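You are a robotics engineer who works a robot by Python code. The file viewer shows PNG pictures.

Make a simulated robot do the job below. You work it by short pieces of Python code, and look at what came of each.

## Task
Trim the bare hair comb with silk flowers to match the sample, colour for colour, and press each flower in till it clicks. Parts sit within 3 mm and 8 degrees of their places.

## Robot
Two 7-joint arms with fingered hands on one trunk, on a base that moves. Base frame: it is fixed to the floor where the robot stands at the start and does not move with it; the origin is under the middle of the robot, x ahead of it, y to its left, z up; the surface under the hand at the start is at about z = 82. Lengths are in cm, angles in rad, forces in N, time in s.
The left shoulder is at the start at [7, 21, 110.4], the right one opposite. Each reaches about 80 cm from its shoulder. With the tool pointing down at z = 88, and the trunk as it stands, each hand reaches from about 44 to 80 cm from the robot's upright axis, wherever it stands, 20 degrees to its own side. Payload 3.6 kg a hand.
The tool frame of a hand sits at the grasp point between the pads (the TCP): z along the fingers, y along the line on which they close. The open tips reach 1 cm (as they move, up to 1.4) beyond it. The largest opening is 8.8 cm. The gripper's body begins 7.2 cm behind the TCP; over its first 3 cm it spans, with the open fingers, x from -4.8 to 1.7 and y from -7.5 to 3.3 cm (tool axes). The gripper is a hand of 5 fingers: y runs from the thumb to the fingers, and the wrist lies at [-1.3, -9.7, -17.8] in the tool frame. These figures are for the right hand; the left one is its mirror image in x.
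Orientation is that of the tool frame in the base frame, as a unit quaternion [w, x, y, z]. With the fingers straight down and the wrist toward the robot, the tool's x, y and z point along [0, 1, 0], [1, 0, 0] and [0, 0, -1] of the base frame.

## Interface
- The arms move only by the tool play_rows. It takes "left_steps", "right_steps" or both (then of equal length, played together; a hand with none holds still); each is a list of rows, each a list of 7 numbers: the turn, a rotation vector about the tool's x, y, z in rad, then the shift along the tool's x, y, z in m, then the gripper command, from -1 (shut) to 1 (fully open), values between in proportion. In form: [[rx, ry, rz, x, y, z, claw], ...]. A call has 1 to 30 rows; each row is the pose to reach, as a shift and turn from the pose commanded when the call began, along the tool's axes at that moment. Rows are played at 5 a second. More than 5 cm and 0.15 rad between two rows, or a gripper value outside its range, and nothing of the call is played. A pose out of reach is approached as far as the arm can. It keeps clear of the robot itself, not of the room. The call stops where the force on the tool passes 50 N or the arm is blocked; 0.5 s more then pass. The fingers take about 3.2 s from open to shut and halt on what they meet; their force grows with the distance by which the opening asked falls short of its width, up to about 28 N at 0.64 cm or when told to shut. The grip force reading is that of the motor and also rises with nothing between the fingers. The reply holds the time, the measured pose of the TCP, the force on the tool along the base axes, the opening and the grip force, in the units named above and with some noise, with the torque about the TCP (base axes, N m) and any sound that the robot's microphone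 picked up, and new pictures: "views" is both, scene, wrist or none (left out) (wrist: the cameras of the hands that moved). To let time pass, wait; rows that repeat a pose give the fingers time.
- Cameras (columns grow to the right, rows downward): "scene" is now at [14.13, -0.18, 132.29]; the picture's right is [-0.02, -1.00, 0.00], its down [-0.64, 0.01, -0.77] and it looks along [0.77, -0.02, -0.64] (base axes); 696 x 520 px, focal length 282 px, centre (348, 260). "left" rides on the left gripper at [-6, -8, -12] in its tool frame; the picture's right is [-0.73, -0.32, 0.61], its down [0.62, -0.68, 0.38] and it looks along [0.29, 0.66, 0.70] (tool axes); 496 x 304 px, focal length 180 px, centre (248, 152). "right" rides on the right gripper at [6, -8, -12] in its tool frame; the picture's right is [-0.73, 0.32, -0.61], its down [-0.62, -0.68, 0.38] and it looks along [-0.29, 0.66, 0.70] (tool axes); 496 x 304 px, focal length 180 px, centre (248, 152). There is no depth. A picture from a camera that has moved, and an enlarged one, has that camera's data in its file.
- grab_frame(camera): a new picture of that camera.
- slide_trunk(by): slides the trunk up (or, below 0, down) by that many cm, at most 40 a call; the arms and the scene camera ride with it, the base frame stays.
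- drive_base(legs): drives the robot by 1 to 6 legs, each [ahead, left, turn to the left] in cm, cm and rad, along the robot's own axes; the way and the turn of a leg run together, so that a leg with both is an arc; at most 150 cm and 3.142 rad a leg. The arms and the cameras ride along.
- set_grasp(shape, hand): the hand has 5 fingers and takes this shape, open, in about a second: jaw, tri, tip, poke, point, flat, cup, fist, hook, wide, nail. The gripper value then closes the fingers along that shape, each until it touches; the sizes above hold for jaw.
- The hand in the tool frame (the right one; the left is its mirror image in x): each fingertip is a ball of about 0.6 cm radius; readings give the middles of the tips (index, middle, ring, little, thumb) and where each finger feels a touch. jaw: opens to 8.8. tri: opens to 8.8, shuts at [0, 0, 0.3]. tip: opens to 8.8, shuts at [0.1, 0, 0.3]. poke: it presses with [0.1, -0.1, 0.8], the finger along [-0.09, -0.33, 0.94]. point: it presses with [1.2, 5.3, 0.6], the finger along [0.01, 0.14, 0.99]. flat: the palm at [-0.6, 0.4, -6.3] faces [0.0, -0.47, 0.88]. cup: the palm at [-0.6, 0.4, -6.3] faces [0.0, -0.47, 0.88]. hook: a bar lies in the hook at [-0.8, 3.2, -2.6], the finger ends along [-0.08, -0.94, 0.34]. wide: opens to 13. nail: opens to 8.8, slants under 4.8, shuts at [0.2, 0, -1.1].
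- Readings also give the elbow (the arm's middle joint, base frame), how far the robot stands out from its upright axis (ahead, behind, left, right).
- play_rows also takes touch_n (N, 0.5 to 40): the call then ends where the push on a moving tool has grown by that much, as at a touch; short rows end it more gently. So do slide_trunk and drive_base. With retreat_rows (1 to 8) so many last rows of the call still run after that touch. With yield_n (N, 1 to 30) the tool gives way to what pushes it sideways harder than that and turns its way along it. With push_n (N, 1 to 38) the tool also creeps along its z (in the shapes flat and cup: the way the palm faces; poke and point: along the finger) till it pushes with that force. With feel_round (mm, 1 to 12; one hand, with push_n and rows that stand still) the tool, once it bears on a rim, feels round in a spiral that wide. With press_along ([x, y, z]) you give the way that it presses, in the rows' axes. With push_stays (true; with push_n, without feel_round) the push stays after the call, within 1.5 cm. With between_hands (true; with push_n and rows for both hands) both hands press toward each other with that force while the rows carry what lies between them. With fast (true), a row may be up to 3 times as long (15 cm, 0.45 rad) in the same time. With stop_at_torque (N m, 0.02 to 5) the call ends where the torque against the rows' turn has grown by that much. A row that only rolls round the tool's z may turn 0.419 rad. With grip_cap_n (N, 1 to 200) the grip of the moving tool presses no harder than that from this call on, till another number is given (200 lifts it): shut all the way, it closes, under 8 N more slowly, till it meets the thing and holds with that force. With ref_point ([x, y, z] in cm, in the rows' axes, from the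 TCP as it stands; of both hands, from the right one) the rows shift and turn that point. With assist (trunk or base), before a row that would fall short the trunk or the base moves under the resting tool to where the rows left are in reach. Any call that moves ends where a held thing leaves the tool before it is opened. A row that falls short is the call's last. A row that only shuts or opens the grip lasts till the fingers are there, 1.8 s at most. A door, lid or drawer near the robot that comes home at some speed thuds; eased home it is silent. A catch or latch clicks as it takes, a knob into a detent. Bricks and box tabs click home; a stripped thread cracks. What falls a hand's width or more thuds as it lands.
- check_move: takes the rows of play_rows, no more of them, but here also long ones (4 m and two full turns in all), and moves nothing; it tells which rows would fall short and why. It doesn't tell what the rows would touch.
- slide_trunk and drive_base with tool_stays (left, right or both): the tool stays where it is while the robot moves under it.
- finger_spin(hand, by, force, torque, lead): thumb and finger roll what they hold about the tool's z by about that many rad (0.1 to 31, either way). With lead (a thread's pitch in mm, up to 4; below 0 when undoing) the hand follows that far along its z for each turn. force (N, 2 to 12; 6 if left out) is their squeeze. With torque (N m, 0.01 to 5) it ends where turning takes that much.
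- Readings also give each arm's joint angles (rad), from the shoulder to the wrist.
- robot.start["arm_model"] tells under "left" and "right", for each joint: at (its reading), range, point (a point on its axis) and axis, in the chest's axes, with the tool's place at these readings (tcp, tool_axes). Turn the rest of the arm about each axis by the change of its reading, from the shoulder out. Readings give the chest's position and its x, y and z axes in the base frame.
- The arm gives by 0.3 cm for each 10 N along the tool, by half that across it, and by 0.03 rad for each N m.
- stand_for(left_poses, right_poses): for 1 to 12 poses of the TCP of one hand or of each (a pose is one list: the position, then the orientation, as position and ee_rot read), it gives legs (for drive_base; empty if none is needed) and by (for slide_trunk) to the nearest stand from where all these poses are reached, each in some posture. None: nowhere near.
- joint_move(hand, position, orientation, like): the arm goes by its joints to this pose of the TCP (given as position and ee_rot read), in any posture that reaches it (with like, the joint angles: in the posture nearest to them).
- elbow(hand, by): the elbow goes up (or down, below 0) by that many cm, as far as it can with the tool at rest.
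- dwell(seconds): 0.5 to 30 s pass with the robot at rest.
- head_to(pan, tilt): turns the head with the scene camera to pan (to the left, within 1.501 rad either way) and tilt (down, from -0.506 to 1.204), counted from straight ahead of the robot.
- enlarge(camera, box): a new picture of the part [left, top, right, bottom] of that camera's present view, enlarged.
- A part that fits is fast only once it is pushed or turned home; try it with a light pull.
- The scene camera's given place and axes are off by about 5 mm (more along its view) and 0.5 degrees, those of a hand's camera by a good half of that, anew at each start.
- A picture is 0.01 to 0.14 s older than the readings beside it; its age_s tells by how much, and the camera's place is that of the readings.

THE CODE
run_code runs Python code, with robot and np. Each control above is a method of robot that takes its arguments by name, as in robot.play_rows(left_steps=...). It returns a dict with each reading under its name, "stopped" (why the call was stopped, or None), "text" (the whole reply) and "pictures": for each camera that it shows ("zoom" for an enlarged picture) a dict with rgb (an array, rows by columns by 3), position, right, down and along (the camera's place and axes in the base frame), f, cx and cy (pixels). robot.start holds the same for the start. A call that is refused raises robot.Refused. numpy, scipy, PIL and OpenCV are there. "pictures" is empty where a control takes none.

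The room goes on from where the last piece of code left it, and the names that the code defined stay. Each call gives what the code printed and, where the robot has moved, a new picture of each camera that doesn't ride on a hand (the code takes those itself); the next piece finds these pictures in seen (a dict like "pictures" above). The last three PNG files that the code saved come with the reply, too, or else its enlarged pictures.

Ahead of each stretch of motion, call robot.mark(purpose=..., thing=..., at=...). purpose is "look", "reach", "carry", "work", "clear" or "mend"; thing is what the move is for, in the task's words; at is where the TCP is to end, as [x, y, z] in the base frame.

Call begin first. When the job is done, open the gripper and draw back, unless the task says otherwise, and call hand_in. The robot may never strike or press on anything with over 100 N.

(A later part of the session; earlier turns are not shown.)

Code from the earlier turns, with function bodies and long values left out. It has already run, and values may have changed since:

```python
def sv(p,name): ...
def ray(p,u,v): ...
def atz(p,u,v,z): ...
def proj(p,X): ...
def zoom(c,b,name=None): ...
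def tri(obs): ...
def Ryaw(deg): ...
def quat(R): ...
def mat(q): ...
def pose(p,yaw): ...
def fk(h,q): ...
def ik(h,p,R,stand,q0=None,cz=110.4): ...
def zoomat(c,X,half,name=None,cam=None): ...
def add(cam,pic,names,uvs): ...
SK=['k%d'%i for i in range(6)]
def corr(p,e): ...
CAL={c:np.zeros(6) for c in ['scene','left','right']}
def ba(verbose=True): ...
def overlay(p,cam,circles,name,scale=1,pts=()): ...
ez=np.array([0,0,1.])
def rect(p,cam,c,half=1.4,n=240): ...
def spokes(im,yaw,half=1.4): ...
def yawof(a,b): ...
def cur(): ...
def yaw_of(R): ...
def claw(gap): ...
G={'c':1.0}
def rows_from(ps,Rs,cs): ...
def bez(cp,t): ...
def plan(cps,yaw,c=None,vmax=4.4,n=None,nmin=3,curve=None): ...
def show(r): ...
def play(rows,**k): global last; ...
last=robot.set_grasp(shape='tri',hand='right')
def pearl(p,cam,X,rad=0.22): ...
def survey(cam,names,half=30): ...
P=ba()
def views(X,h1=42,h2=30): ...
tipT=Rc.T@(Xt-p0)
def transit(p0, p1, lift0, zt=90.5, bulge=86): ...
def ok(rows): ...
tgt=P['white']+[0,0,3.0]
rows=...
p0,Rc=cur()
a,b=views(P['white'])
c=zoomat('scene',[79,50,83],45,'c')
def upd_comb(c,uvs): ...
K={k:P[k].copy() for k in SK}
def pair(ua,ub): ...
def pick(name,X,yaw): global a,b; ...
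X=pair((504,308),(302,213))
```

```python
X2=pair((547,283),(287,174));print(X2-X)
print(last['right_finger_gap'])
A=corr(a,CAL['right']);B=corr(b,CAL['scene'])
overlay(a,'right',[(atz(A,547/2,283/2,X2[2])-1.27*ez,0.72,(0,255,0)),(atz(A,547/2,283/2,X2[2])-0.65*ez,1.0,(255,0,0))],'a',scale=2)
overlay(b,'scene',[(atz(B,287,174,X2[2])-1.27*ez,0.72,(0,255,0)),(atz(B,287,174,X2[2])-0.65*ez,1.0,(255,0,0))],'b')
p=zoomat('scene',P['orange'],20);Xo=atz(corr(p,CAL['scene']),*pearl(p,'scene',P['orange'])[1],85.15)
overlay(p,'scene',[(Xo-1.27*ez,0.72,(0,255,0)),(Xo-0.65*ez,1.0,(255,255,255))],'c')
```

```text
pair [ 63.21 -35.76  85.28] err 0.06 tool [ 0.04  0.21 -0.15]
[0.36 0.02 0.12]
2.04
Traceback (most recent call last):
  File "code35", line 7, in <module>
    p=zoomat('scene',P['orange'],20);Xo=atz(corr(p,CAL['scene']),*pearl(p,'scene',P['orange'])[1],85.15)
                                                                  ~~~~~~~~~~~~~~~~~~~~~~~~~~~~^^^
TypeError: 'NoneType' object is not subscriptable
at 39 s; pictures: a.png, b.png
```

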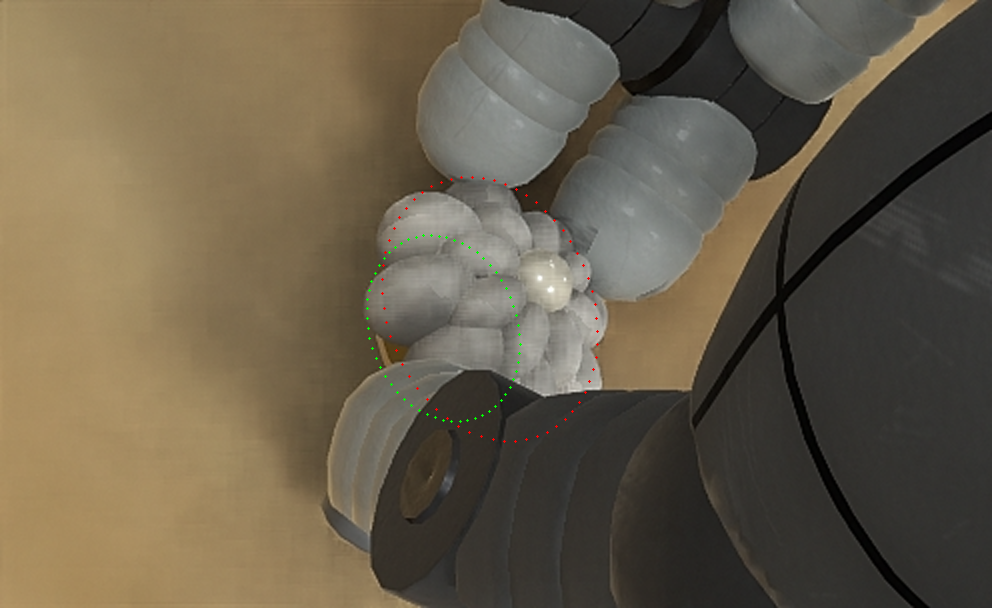

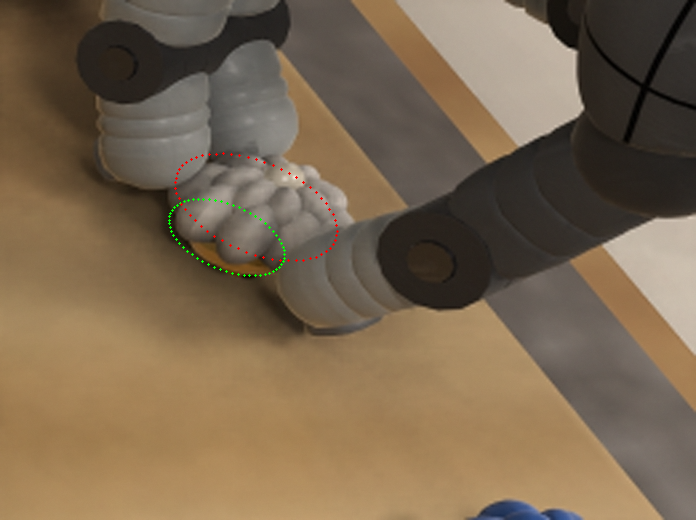

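```python
p0,Rc=cur();d=np.array([-0.3,0.0,-0.17])
robot.mark(purpose='mend',thing='white silk flower',at=[float(x) for x in p0+d])
r=play(rows_from([p0,p0+0.5*d,p0+d],[Rc]*3,[claw(2.6)]*3),touch_n=4)
p0,Rc=cur();a,b=views(p0,h2=20)
```

```text
t 40.9 stop: None pos [62.68, -35.71, 85.02] yaw -0.2 tilt [ 0.08 -0.24] F [-0.4, -0.5, -0.6] gap 2.61 grip 0.0
    right_wrist_torque: [-0.01, 0.03, 0.0]
    right_fingertips: [[0.7, 1.5, 0.19], [-0.75, 1.77, 0.2], [-2.09, -0.63, -5.08], [-3.07, -0.69, -5.62], [0.08, -1.51, 0.08]]
    right_joint angles: [2.046, 2.374, -1.78, 1.499, 1.557, -1.11, -0.576]
    right joints allow a turn about the tool's z of: [3.142, -0.873]
at 41 s; pictures: scene, a.png, b.png
```

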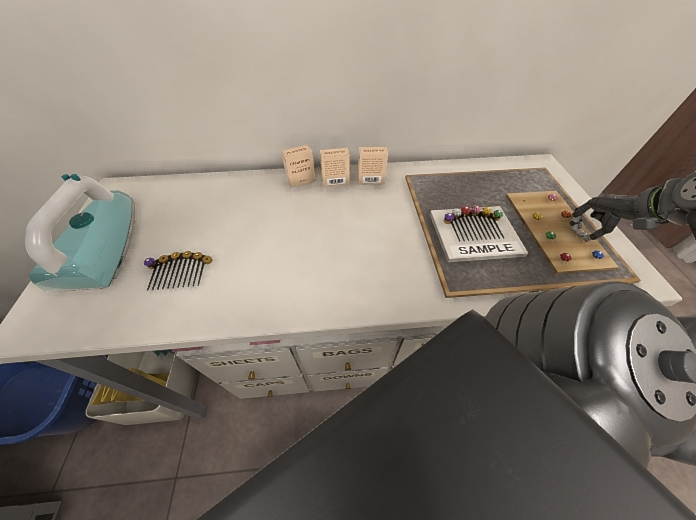

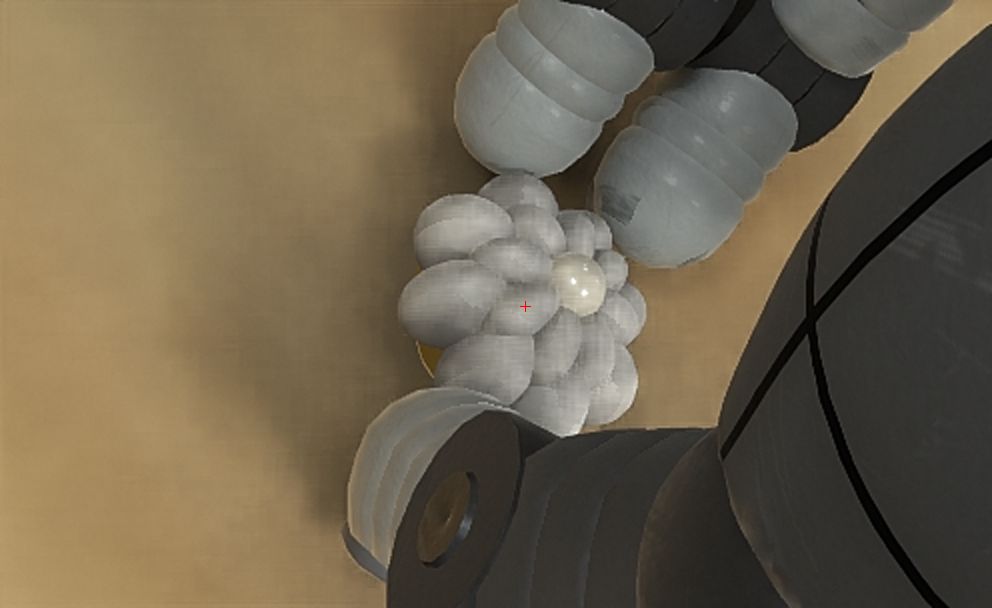

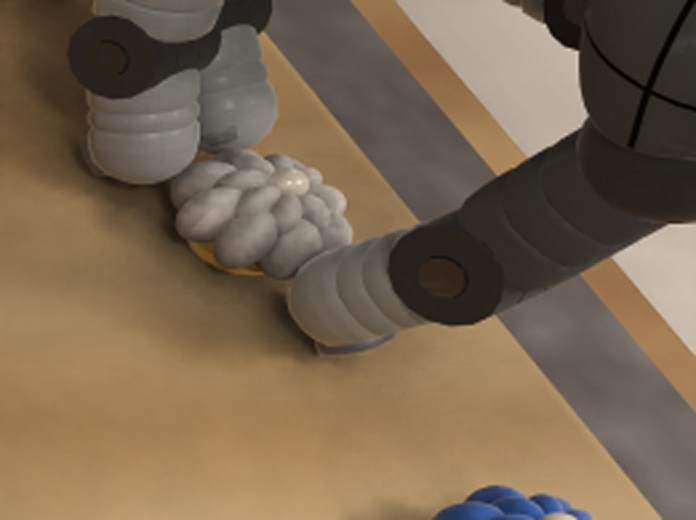

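```python
X2=pair((578,285),(291,181));print(X2-X)
```

```text
pair [ 63.03 -35.99  85.1 ] err 0.02 tool [-0.28  0.35 -0.08]
[ 0.18 -0.22 -0.06]
at 41 s; pictures: none, as the robot has not moved
```

```python
d=np.array([0.02,-0.12,-0.08])
robot.mark(purpose='mend',thing='white silk flower',at=[float(x) for x in p0+d])
r=play(rows_from([p0+d,p0+d],[Rc]*2,[G['c'],claw(0.8)]),grip_cap_n=12)
p0,Rc=cur();a,b=views(p0,h2=20)
```

```text
t 42.9 stop: None pos [62.74, -36.05, 84.98] yaw -0.2 tilt [-0.   -0.32] F [-0.2, -0.6, 0.1] gap 1.5 grip 11.7
    right_wrist_torque: [0.02, 0.02, -0.02]
    right_fingertips: [[0.73, 1.26, 0.29], [-0.64, 1.31, 0.32], [-2.09, -0.63, -5.08], [-2.98, -0.64, -5.55], [0.02, -1.34, 0.19]]
    right_touch: [[0.56, 1.02, 0.27], [-0.6, 1.0, 0.26], -, -, [-0.02, -0.93, 0.24]]
    right_joint angles: [2.046, 2.372, -1.78, 1.492, 1.56, -1.112, -0.581]
    right joints allow a turn about the tool's z of: [3.142, -0.873]
at 43 s; pictures: scene, a.png, b.png
```

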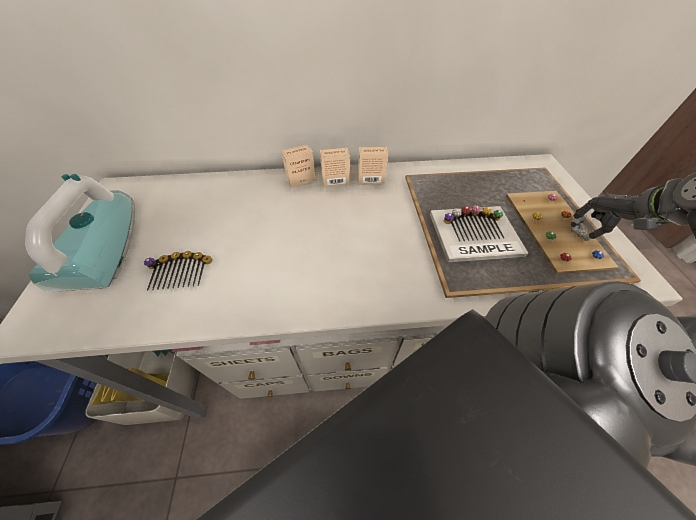

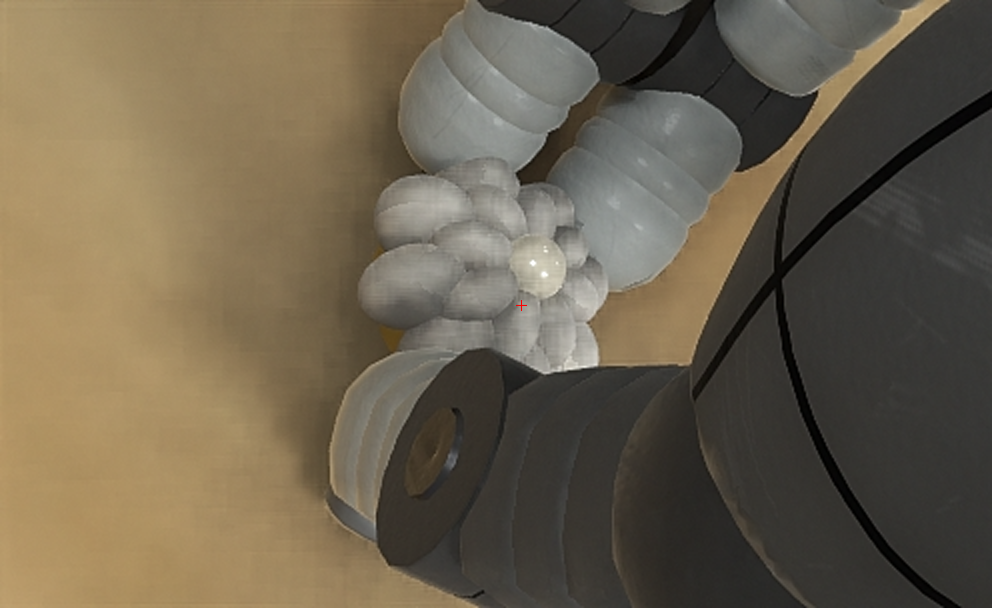

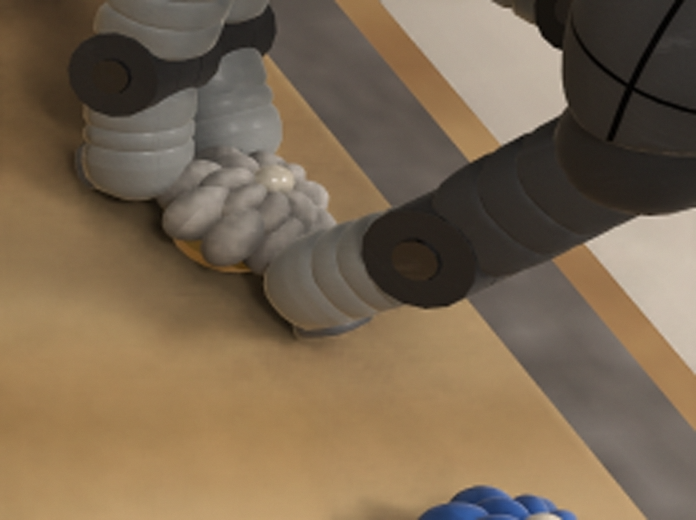

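```python
def lift(name):
    global a,b,p0,Rc
    p0,Rc=cur()
    robot.mark(purpose='carry',thing=name+' silk flower',at=[float(x) for x in p0+3.5*ez])
    r=play(rows_from([p0+h*ez for h in [0.25,0.7,1.4,2.3,3.1,3.5]],[Rc]*6,[G['c']]*6))
    p0,Rc=cur();a,b=views(p0,h2=20)
lift('white')
```

```text
t 44.8 stop: None pos [62.8, -35.92, 88.51] yaw -0.2 tilt [-0.   -0.32] F [-0.3, -0.3, 0.8] gap 1.52 grip 12.1
    right_wrist_torque: [0.03, -0.01, 0.01]
    right_fingertips: [[0.73, 1.26, 0.29], [-0.64, 1.31, 0.32], [-2.09, -0.49, -5.42], [-3.05, -0.44, -5.89], [0.02, -1.34, 0.19]]
    right_touch: [[0.6, 0.97, 0.43], [-0.61, 1.01, 0.38], -, -, [0.04, -0.85, 0.24]]
    right_joint angles: [1.991, 2.354, -1.684, 1.52, 1.58, -1.171, -0.539]
    right joints allow a turn about the tool's z of: [3.142, -0.873]
at 45 s; pictures: scene, a.png, b.png
```

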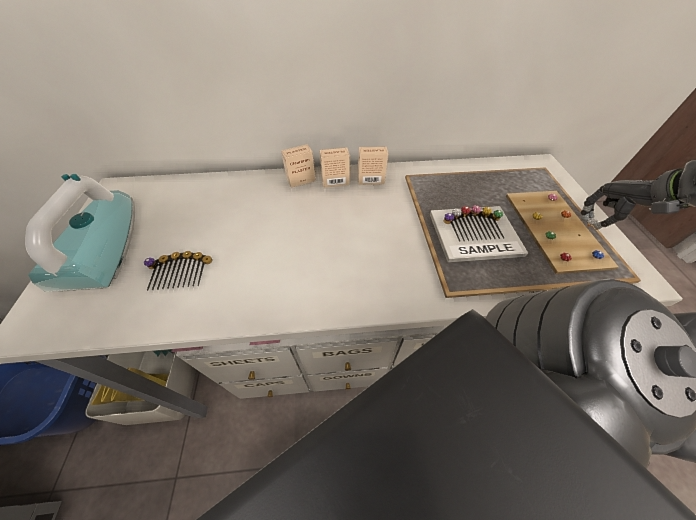

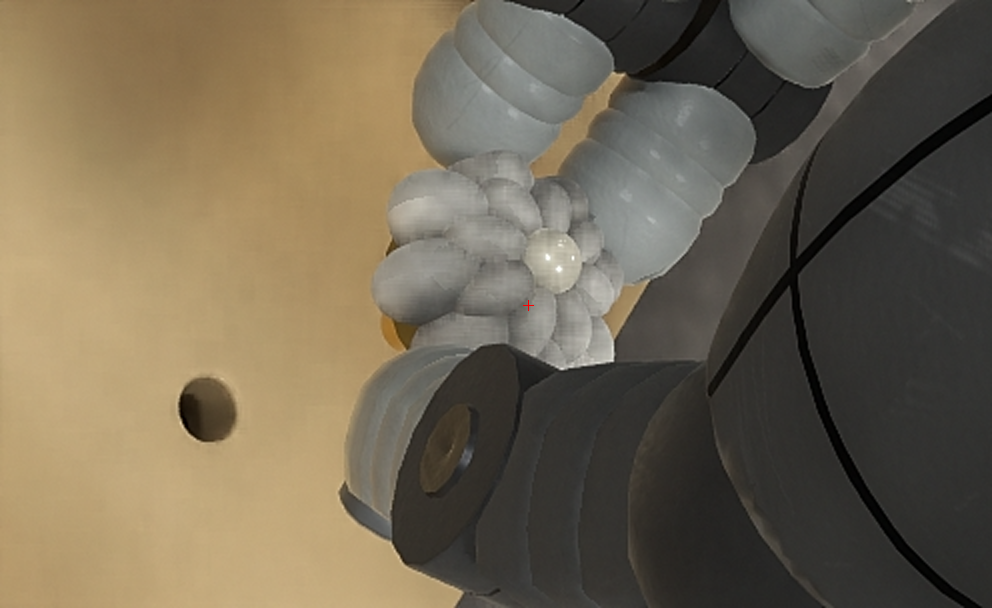

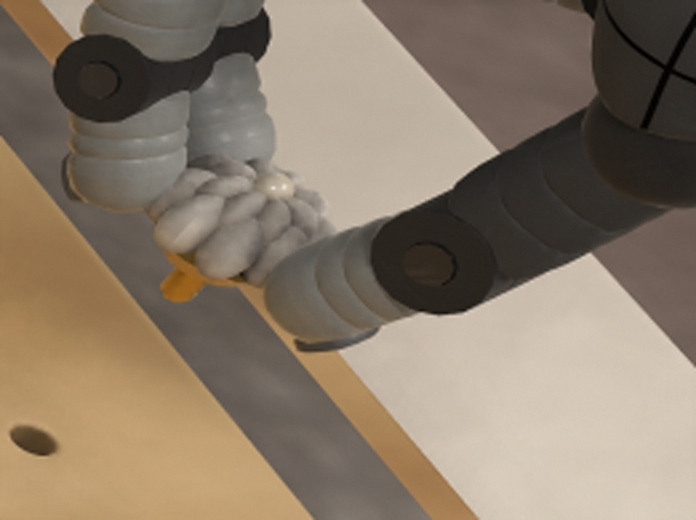

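```python
def carry(name,k,yaw,up,ut,h=1.3):
    global a,b,p0,Rc,stemT,tipT
    p0,Rc=cur();Xp=pair(*up);Xt=pair(*ut);stemT=Rc.T@(Xt-Xp);tipT=Rc.T@(Xt-p0)
    lean=np.degrees(np.arctan(np.hypot(*stemT[:2])/stemT[2]));print('stem',stemT,'lean %.1f'%lean)
    if lean>6: return
    tgt=K[k]+h*ez-Ryaw(yaw)@tipT
    rows=plan([],yaw,curve=transit(tgt,p0,1.0,zt=90.8)[::-1],vmax=4.6)
    if not ok(rows): return
    robot.mark(purpose='carry',thing=name+' silk flower',at=[float(x) for x in tgt])
    r=play(rows);p0,Rc=cur();print('err',p0-tgt);a,b=views(p0-2*ez,h2=24)
carry('white','k1',0,((553,260),(275,185)),((405,330),(177,289)))
```

```text
pair [ 63.02 -35.83  88.75] err 0.04 tool [ 0.09  0.22 -0.24]
pair [ 63.03 -35.9   86.79] err 0.04 tool [0.03 0.23 1.72]
stem [-0.06  0.    1.96] lean 1.6
25 every row is in reach
t 51.1 stop: None pos [81.28, 53.27, 85.91] yaw 0.2 tilt [-0.08  0.08] F [0.2, -0.6, 0.0] gap 1.56 grip 11.7
    right_wrist_torque: [-0.01, -0.03, 0.01]
    right_fingertips: [[0.8, 1.24, 0.31], [-0.79, 1.24, 0.22], [-2.11, -0.39, -5.49], [-3.05, -0.44, -5.89], [0.02, -1.34, 0.19]]
    right_touch: [[0.64, 0.98, 0.27], [-0.55, 1.02, 0.27], -, -, [-0.06, -0.82, 0.22]]
    right_joint angles: [1.545, -0.12, -1.794, 0.96, 1.014, -1.316, 1.566]
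    right joints allow a turn about the tool's z of: [0.349, -1.745]
err [-0.03 -0.03  0.24]
at 51 s; pictures: scene, a.png, b.png
```

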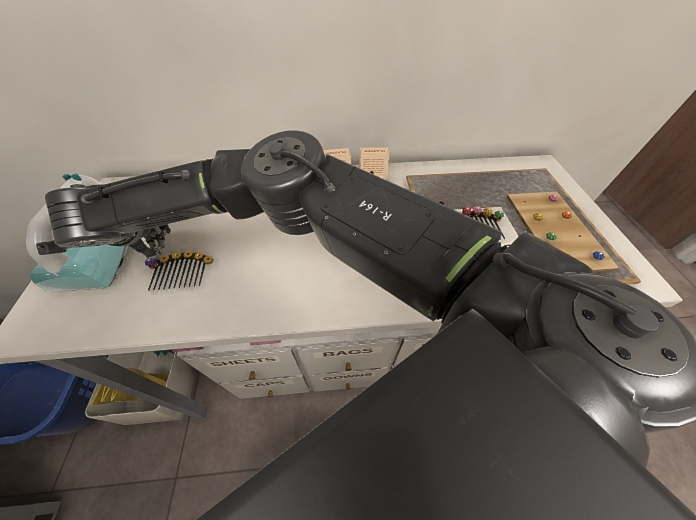

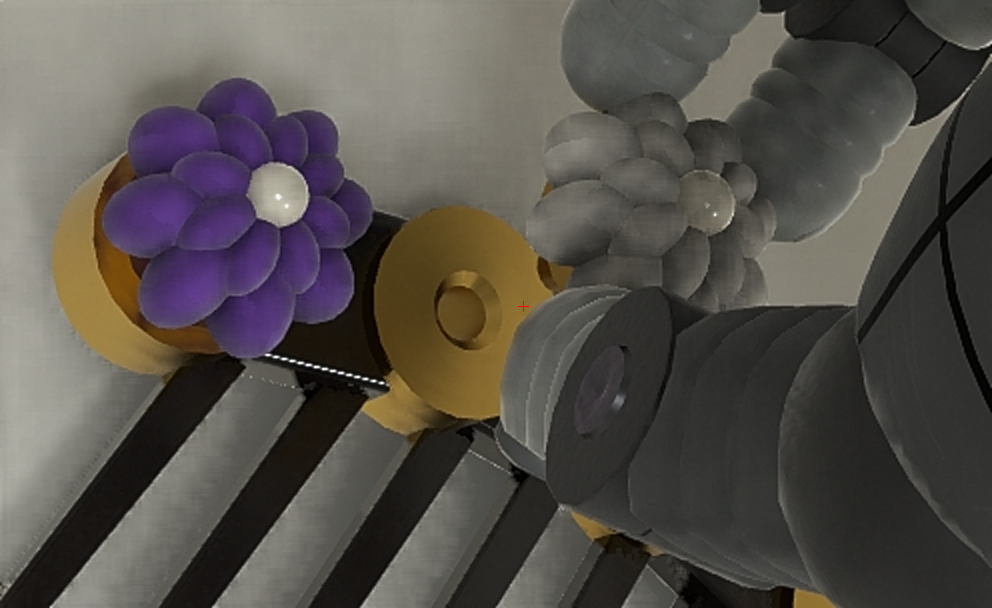

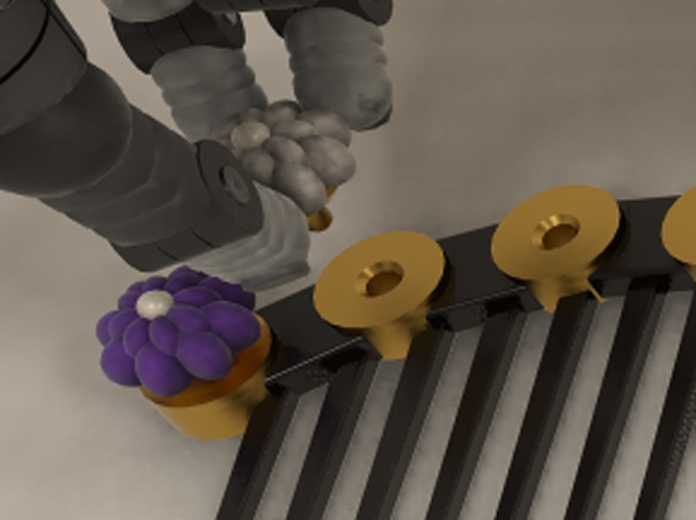

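```python
def approach(name,up,ut,uh,bias=(0.06,0,0)):
    global a,b,p0,Rc,stemW
    p0,Rc=cur();Xp=pair(*up);Xt=pair(*ut);Xh=pair(*uh);stemW=Xt-Xp;d=Xh-Xt;print('stem',stemW,'offset',d)
    assert np.hypot(*d[:2])<0.7
    tgt=p0+d+0.42*ez+bias
    robot.mark(purpose='carry',thing=name+' silk flower',at=[float(x) for x in tgt])
    r=play(plan([tgt+0.6*ez,tgt],Rc,n=3))
    p0,Rc=cur();a,b=views(p0-1.5*ez,h2=24)
approach('white',((706,202),(250,134)),((561,271),(317,218)),((467,310),(379,278)))
```

```text
pair [81.47 53.32 86.2 ] err 0.06 tool [ 0.05  0.19 -0.29]
pair [81.4  53.33 84.37] err 0.06 tool [0.05 0.12 1.54]
pair [81.52 53.26 82.78] err 0.06 tool [-0.01  0.24  3.13]
stem [-0.07  0.01 -1.83] offset [ 0.11 -0.06 -1.58]
t 52.2 stop: None pos [81.46, 53.16, 84.75] yaw 0.2 tilt [-0.08  0.08] F [-0.1, -0.1, 0.4] gap 1.5 grip 12.1
    right_wrist_torque: [-0.01, 0.0, 0.01]
    right_fingertips: [[0.8, 1.24, 0.31], [-0.95, 1.35, 0.28], [-2.11, -0.39, -5.49], [-3.05, -0.44, -5.89], [0.02, -1.34, 0.19]]
    right_touch: [[0.59, 0.94, 0.28], [-0.7, 1.07, 0.34], -, -, [-0.02, -0.87, 0.25]]
    right_joint angles: [1.494, -0.117, -1.745, 0.942, 0.946, -1.323, 1.548]
    right joints allow a turn about the tool's z of: [0.349, -1.745]
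at 52 s; pictures: scene, a.png, b.png
```

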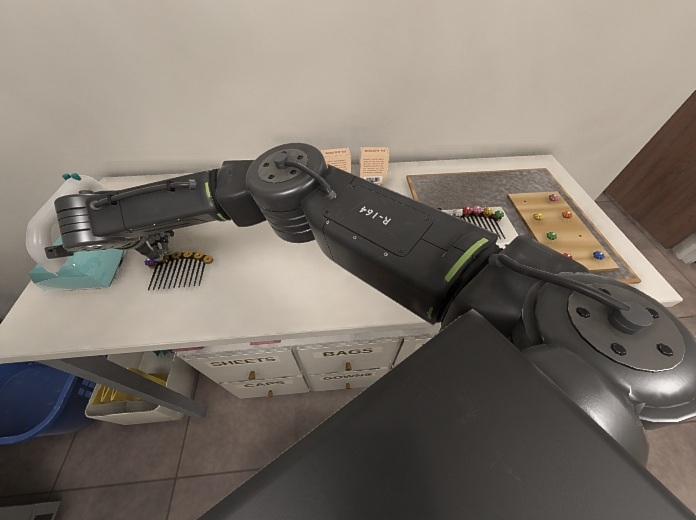

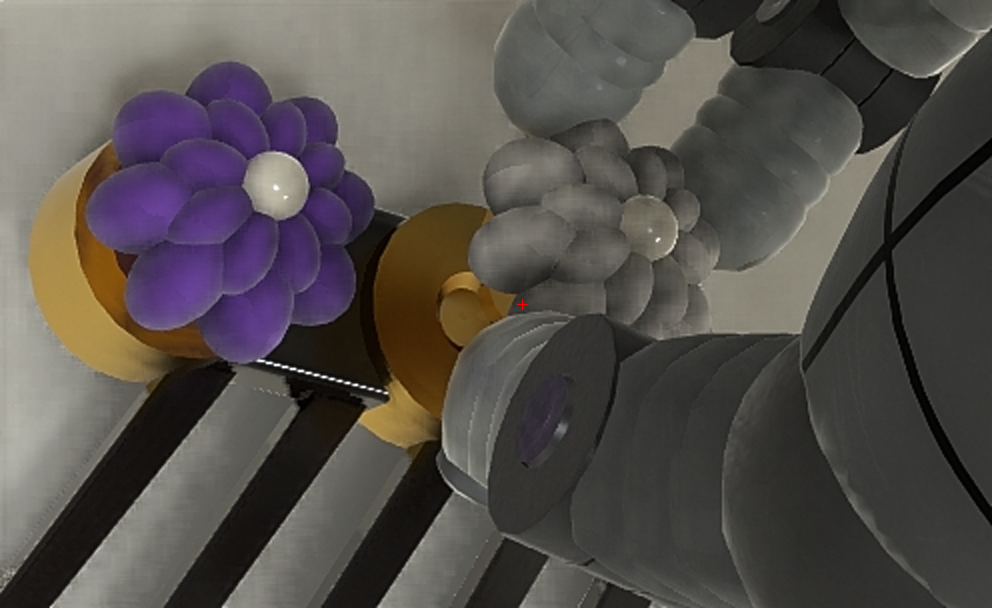

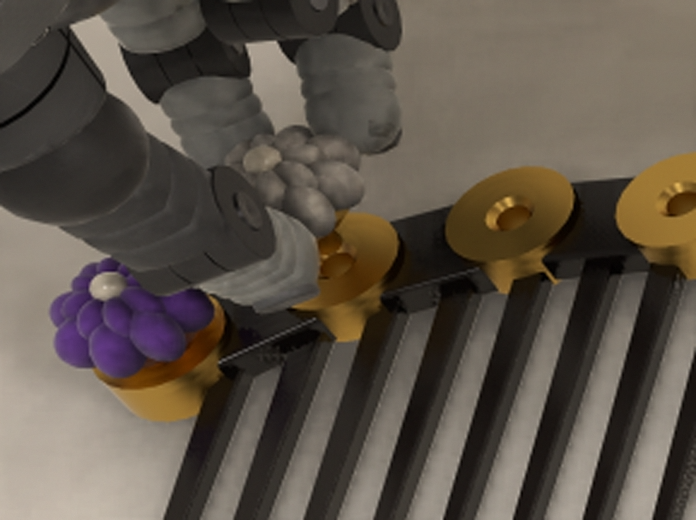

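```python
def press(name,ut,uh,bias=(0.03,0.02,0)):
    global a,b,p0,Rc,r
    p0,Rc=cur();Xt=pair(*ut);Xh=pair(*uh);d=Xh-Xt;print('offset',d)
    assert np.hypot(*d[:2])<0.3
    depth=-d[2]+0.57+0.38;d=np.r_[d[:2],0]+bias
    hs=np.linspace(0.1,depth,9)
    robot.mark(purpose='work',thing=name+' silk flower',at=[float(x) for x in p0+d-(depth-0.38)*ez])
    r=play(rows_from([p0+d-h*ez for h in hs],[Rc]*len(hs),[G['c']]*len(hs)),touch_n=9)
    p0,Rc=cur();a,b=views(p0-1.0*ez,h2=24)
press('white',((503,297),(328,242)),((471,311),(333,259)))
```

```text
pair [81.56 53.22 83.02] err 0.01 tool [0.06 0.1  1.73]
pair [81.48 53.29 82.72] err 0.02 tool [0.13 0.02 2.03]
offset [-0.09  0.07 -0.3 ]
t 54.8 stop: stopped in row 9 (right hand): the force on the tool changed by as much as was asked; the commanded pose now lies on the row's line, as far along as the tool got pos [81.47, 53.11, 83.84] yaw 0.2 tilt [-0.08  0.08] F [0.9, -0.6, 3.4] gap 1.41 grip 11.5
    right_wrist_torque: [0.01, -0.01, 0.0]
    right_fingertips: [[0.8, 1.24, 0.31], [-0.7, 1.36, 0.29], [-2.11, -0.39, -5.49], [-3.05, -0.44, -5.89], [0.02, -1.34, 0.19]]
    right_touch: [[0.65, 0.95, 0.28], [-0.51, 1.01, 0.33], -, -, [0.13, -0.87, 0.2]]
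    right_joint angles: [1.475, -0.127, -1.749, 0.922, 0.932, -1.311, 1.548]
    right joints allow a turn about the tool's z of: [0.349, -1.745]
    heard: snap
    stopped in row 9 (right hand): the force on the tool changed by as much as was asked; the commanded pose now lies on the row's line, as far along as the tool got
at 55 s; pictures: scene, a.png, b.png
```

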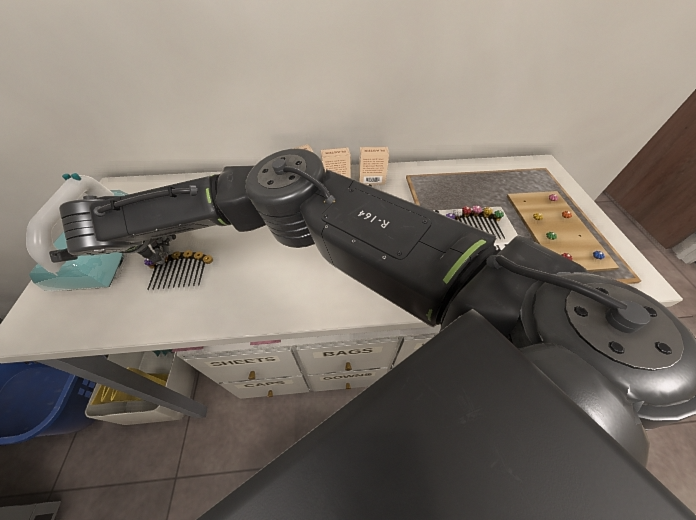

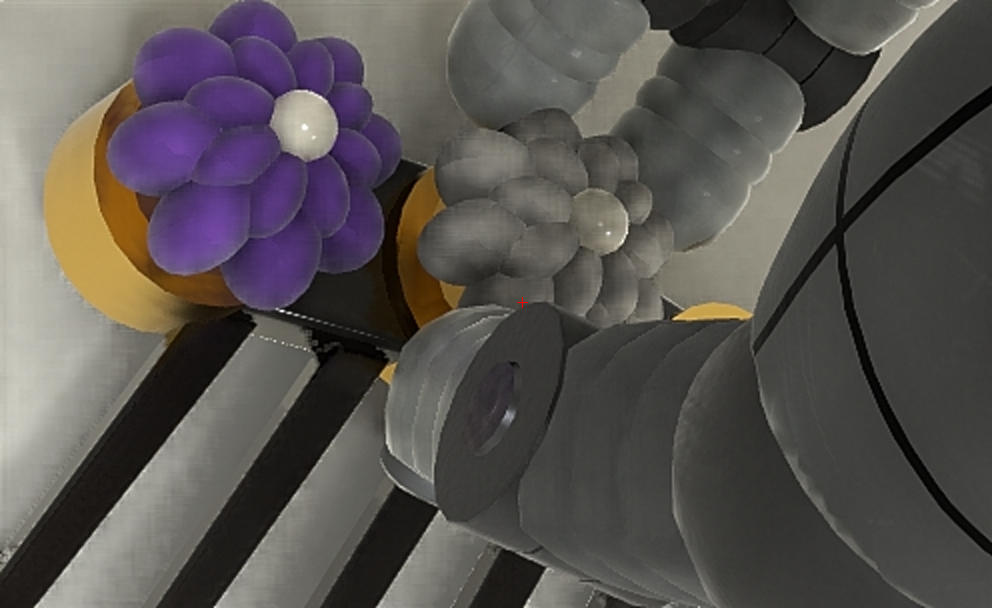

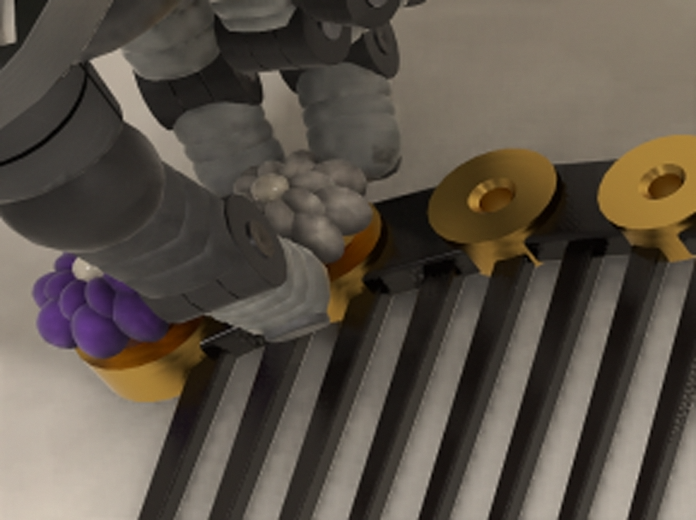

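```python
pair((599,220),(269,187));pair((303,125),(88,268))
def pull(name):
    global a,b,p0,Rc,r,zseat
    p0,Rc=cur();zseat=p0[2];pre=max(0,last['right_wrist_force'][2])*0.05
    robot.mark(purpose='work',thing=name+' silk flower',at=[float(x) for x in p0+0.35*ez])
    r=play(rows_from([p0+h*(0.42+pre)*ez for h in [0.5,1]],[Rc]*2,[G['c']]*2))
    p0,Rc=cur();a,b=views(p0-1.0*ez,h2=24)
pull('white')
```

```text
pair [81.66 53.37 83.97] err 0.03 tool [ 0.25  0.19 -0.13]
pair [80.78 55.68 83.95] err 0.04 tool [ 2.58 -0.68 -0.11]
t 55.7 stop: None pos [81.35, 53.31, 84.29] yaw 0.2 tilt [-0.08  0.08] F [-0.1, -0.1, 0.0] gap 1.4 grip 12.2
    right_wrist_torque: [-0.01, -0.01, 0.01]
    right_fingertips: [[0.8, 1.24, 0.31], [-0.7, 1.36, 0.29], [-2.11, -0.39, -5.49], [-3.05, -0.44, -5.89], [0.02, -1.34, 0.19]]
    right_touch: [[0.64, 0.96, 0.31], [-0.48, 1.02, 0.39], -, -, [0.08, -0.93, 0.24]]
    right_joint angles: [1.484, -0.119, -1.74, 0.941, 0.934, -1.323, 1.55]
    right joints allow a turn about the tool's z of: [0.349, -1.745]
at 56 s; pictures: scene, a.png, b.png
```

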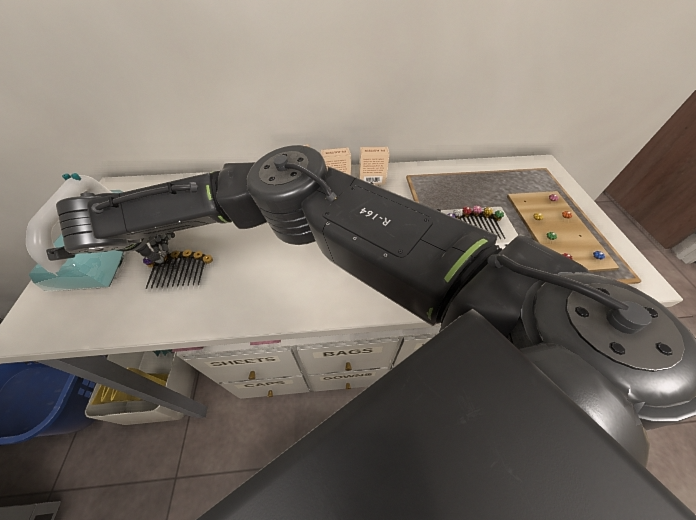

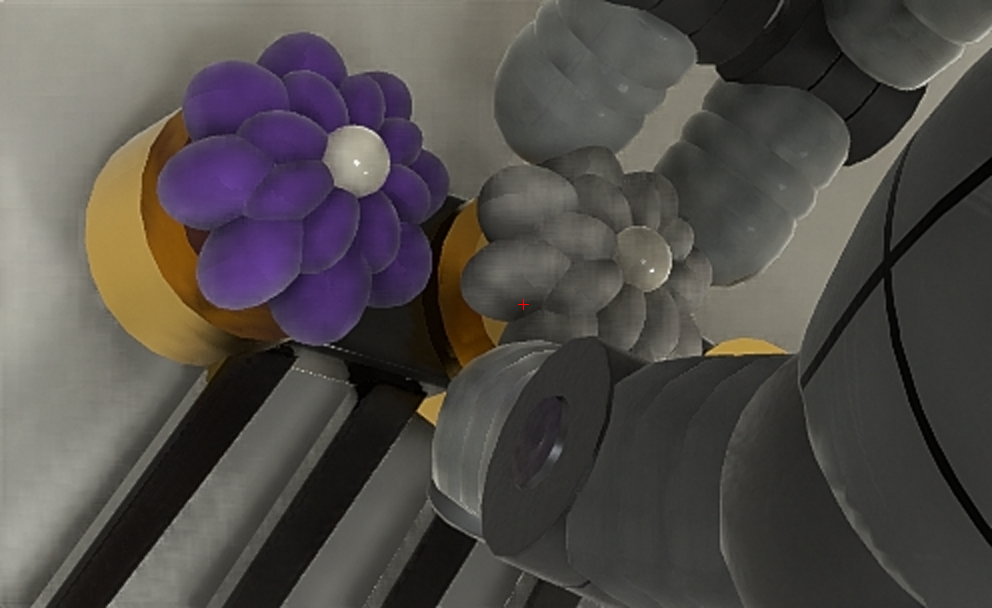

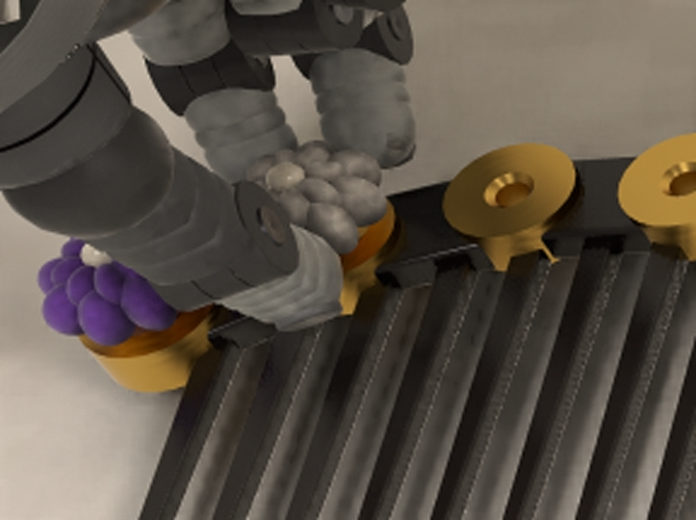

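```python
def release(name):
    global p0,Rc
    p0,Rc=cur();h=p0[2]-zseat-0.03
    robot.mark(purpose='clear',thing=name+' silk flower',at=[float(x) for x in p0-h*ez])
    r=play(rows_from([p0-x*h*ez for x in [0.55,1,1]],[Rc]*3,[G['c'],G['c'],claw(3.2)]));p0,Rc=cur()
def goto(name,yaw,bulge=86):
    global a,b,c,p0,Rc
    p0,Rc=cur();tgt=P[name]+[-0.15,0,2.7]
    rows=plan([],yaw,claw(3.2),curve=transit(p0,tgt,1.2,bulge=bulge),vmax=4.6)
    if not ok(rows): return
    robot.mark(purpose='reach',thing=name+' silk flower',at=[float(x) for x in tgt])
    r=play(rows);p0,Rc=cur();print('err',p0-tgt);a,b=views(P[name]);c=zoomat('scene',[79,50,83],45,'c')
release('white');goto('red',-5,bulge=88)
```

```text
t 57.8 stop: None pos [81.32, 53.1, 83.87] yaw 0.2 tilt [-0.08  0.08] F [-0.3, 0.6, -0.2] gap 3.13 grip 0.0
    right_wrist_torque: [-0.01, 0.04, -0.01]
    right_fingertips: [[0.71, 2.25, 0.2], [-0.74, 2.19, 0.25], [-2.09, -0.57, -4.66], [-3.01, -0.66, -5.17], [-0.05, -2.26, 0.35]]
    right_joint angles: [1.477, -0.122, -1.742, 0.93, 0.93, -1.316, 1.548]
    right joints allow a turn about the tool's z of: [0.349, -1.745]
24 every row is in reach
t 64.0 stop: None pos [58.09, -27.41, 87.7] yaw -4.9 tilt [0.08 0.08] F [-0.5, -0.6, 0.1] gap 3.13 grip 0.2
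    right_wrist_torque: [0.02, -0.01, 0.03]
    right_fingertips: [[0.71, 2.25, 0.2], [-0.74, 2.19, 0.25], [-2.09, -0.57, -4.66], [-3.01, -0.66, -5.17], [-0.05, -2.26, 0.35]]
    right_joint angles: [1.429, 2.56, -1.747, 1.988, 1.738, -0.654, -0.25]
    right joints allow a turn about the tool's z of: [0.175, -1.745]
err [ 0.02  0.42 -0.15]
at 64 s; pictures: scene, a.png, b.png, c.png
```

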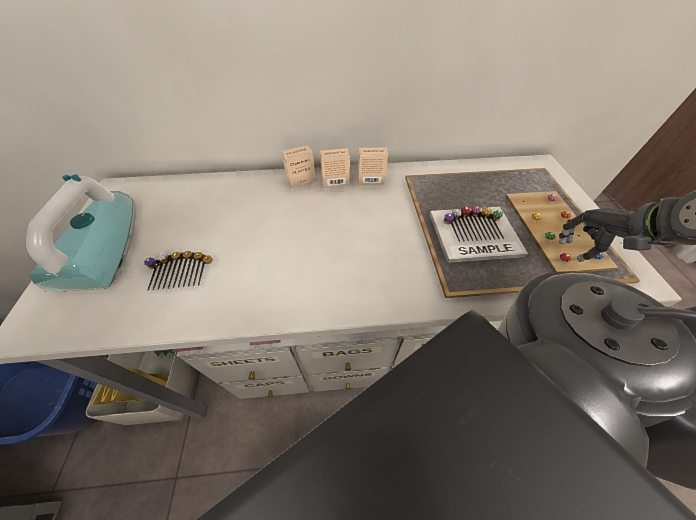

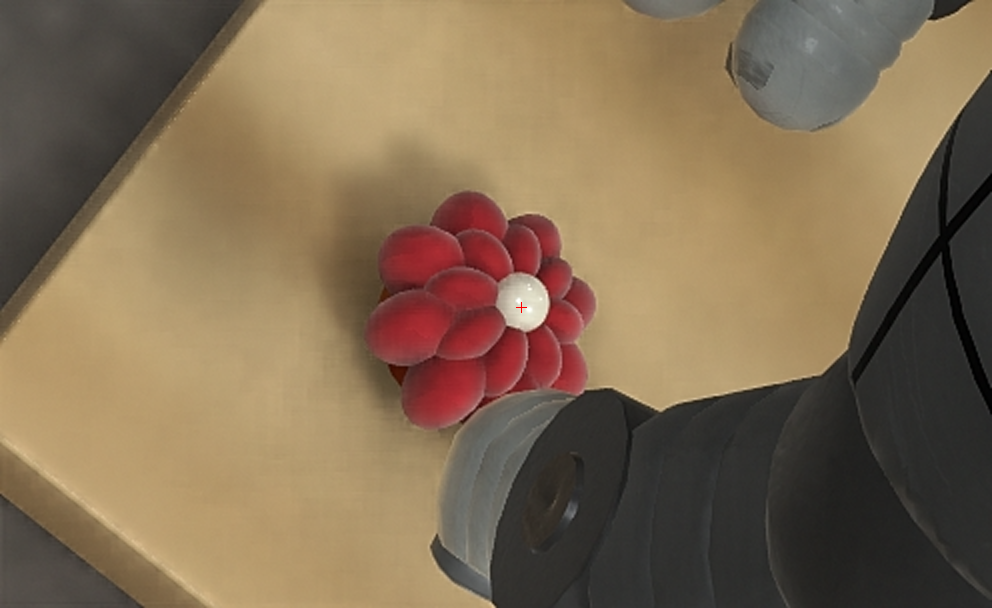

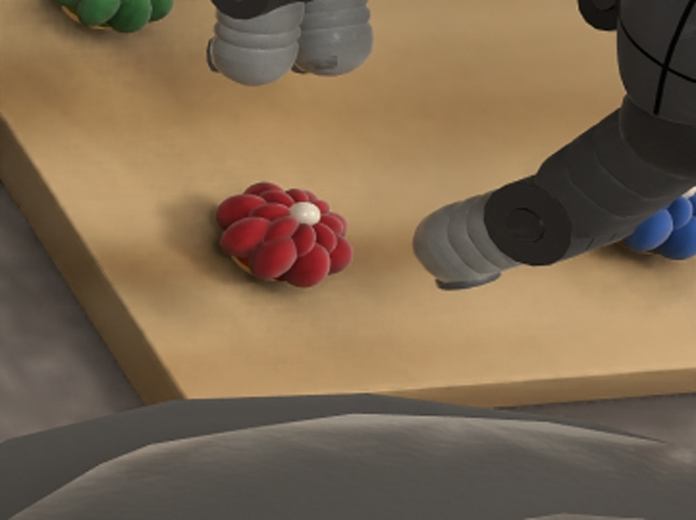

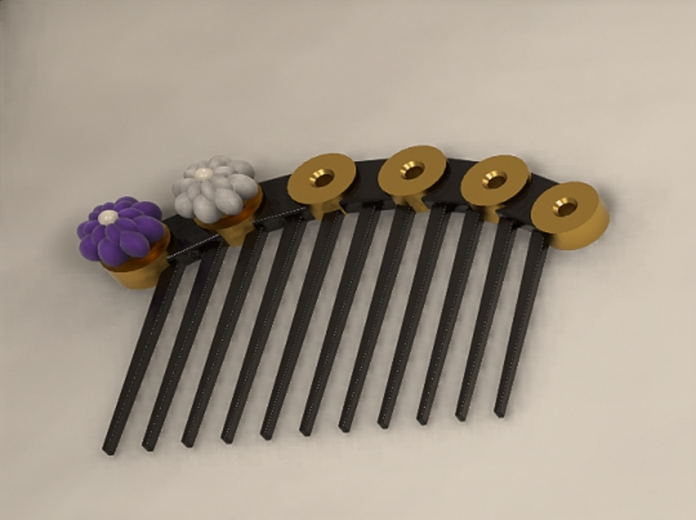

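```python
upd_comb(c,dict(k2=(322,178),k3=(412,170),k4=(494,180),k5=(565,207)))
HOLD=np.array([0.02,0.2,-0.22])
def descend(name,ua,ub):
    global a,b,p0,Rc,r
    p0,Rc=cur();X=pair(ua,ub);X=atz(corr(a,CAL['right']),ua[0]/2,ua[1]/2,85.15);print(X)
    tgt=X-Rc@HOLD
    rows=plan([tgt+1.6*ez,tgt],Rc,claw(2.8),n=6)
    if not ok(rows): return
    robot.mark(purpose='reach',thing=name+' silk flower',at=[float(x) for x in tgt])
    r=play(rows,touch_n=3)
    p0,Rc=cur();a,b=views(p0,h2=20)
    A=corr(a,CAL['right']);bb=pearl(a,'right',X)
    if bb is not None:
        for z in [85.15,p0[2]+0.22]: print('pearl in tool',2*bb[1],Rc.T@(atz(A,*bb[1],z)-p0))
descend('red',(523,301),(304,213))
```

```text
k2 [81.93 50.93 82.65] [0.07 0.06 0.  ]
k3 [81.56 48.52 82.65] [0.15 0.06 0.  ]
k4 [80.59 46.29 82.65] [ 0.2   0.05 -0.  ]
k5 [79.07 44.35 82.65] [0.25 0.01 0.  ]
pair [ 58.29 -27.86  85.11] err 0.00 tool [-0.43  0.23  2.59]
[ 58.27 -27.84  85.15]
6 every row is in reach
t 65.8 stop: None pos [57.99, -28.0, 85.14] yaw -4.9 tilt [0.09 0.24] F [-0.4, 0.0, 0.6] gap 2.83 grip 0.0
    right_wrist_torque: [-0.04, 0.02, -0.03]
    right_fingertips: [[0.71, 2.09, 0.28], [-0.65, 2.02, 0.25], [-2.09, -0.57, -4.66], [-3.01, -0.66, -5.17], [-0.01, -2.19, 0.3]]
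    right_joint angles: [1.463, 2.538, -1.833, 1.951, 1.714, -0.604, -0.278]
    right joints allow a turn about the tool's z of: [0.0, -1.745]
pearl in tool [518.27 267.51] [ 0.21  0.2  -0.01]
pearl in tool [518.27 267.51] [ 0.32  0.05 -0.22]
at 66 s; pictures: scene, a.png, b.png
```

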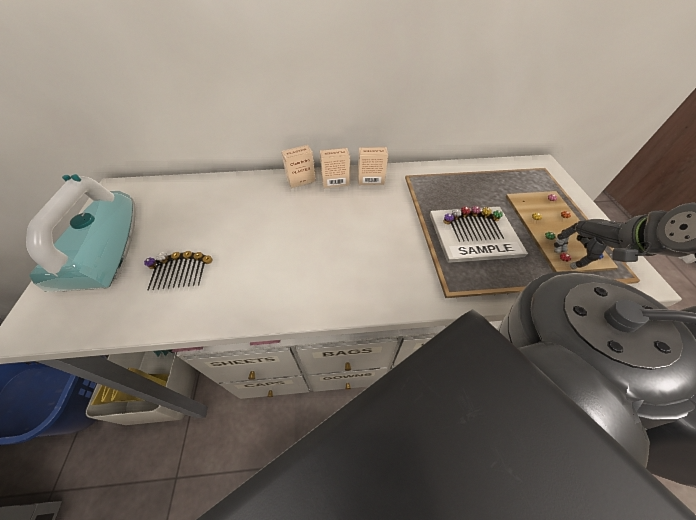

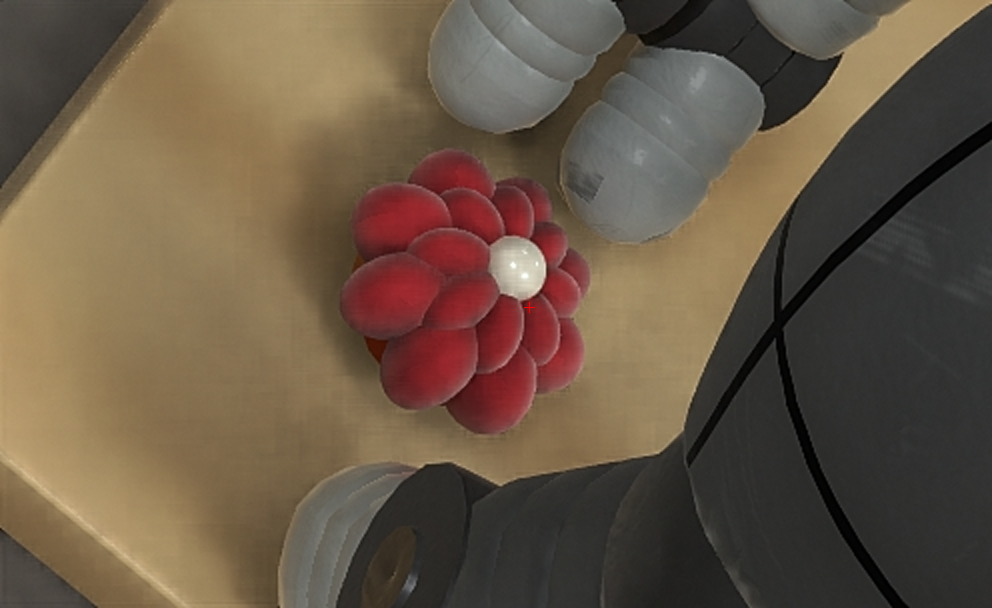

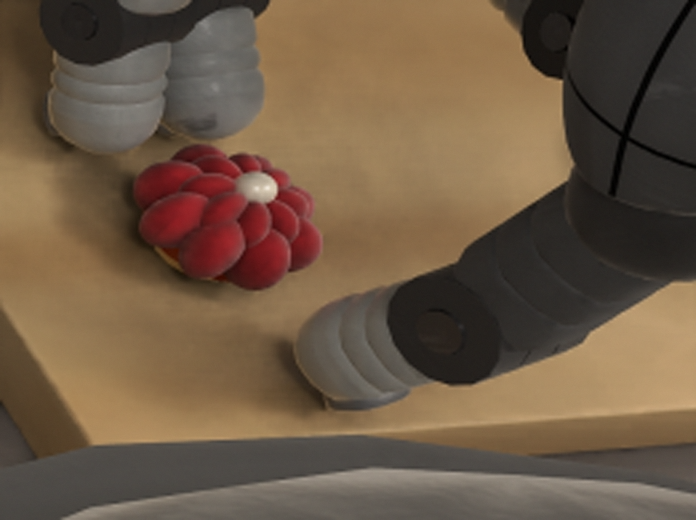

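```python
def grip(name,dT):
    global a,b,p0,Rc,r
    p0,Rc=cur();d=Rc@np.array(dT)
    robot.mark(purpose='reach',thing=name+' silk flower',at=[float(x) for x in p0+d])
    r=play(rows_from([p0+d,p0+d],[Rc]*2,[claw(2.5),claw(0.8)]),grip_cap_n=12)
    p0,Rc=cur()
    if 1.3<r['right_finger_gap']<1.8: lift(name)
    else: a,b=views(p0,h2=20)
pair((518,267.5),(256,187))
grip('red',[0.14,0,0.17])
```

```text
pair [ 58.26 -27.84  85.12] err 0.02 tool [0.18 0.25 0.02]
t 67.5 stop: None pos [57.99, -27.84, 84.86] yaw -4.9 tilt [0.08 0.08] F [0.6, -0.9, 0.7] gap 1.6 grip 9.8
    right_wrist_torque: [-0.01, -0.02, 0.02]
    right_fingertips: [[0.73, 1.46, 0.36], [-0.71, 1.39, 0.32], [-2.05, -0.6, -5.13], [-3.02, -0.57, -5.61], [-0.06, -1.34, 0.11]]
    right_touch: [[0.58, 0.96, 0.34], [-0.43, 1.1, 0.34], -, -, [0.11, -0.91, 0.17]]
    right_joint angles: [1.461, 2.538, -1.838, 1.957, 1.707, -0.597, -0.269]
    right joints allow a turn about the tool's z of: [0.0, -2.269]
t 69.3 stop: None pos [57.94, -27.87, 88.32] yaw -4.9 tilt [0.08 0.08] F [0.1, -0.6, 0.9] gap 1.52 grip 12.0
    right_wrist_torque: [0.0, 0.0, -0.03]
    right_fingertips: [[0.73, 1.46, 0.36], [-0.75, 1.39, 0.27], [-2.19, -0.37, -5.39], [-3.13, -0.5, -5.86], [-0.06, -1.34, 0.11]]
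    right_touch: [[0.52, 1.03, 0.29], [-0.57, 0.98, 0.29], -, -, [0.01, -0.87, 0.2]]
    right_joint angles: [1.377, 2.559, -1.724, 1.979, 1.798, -0.635, -0.278]
    right joints allow a turn about the tool's z of: [0.175, -1.745]
at 69 s; pictures: scene, a.png, b.png
```

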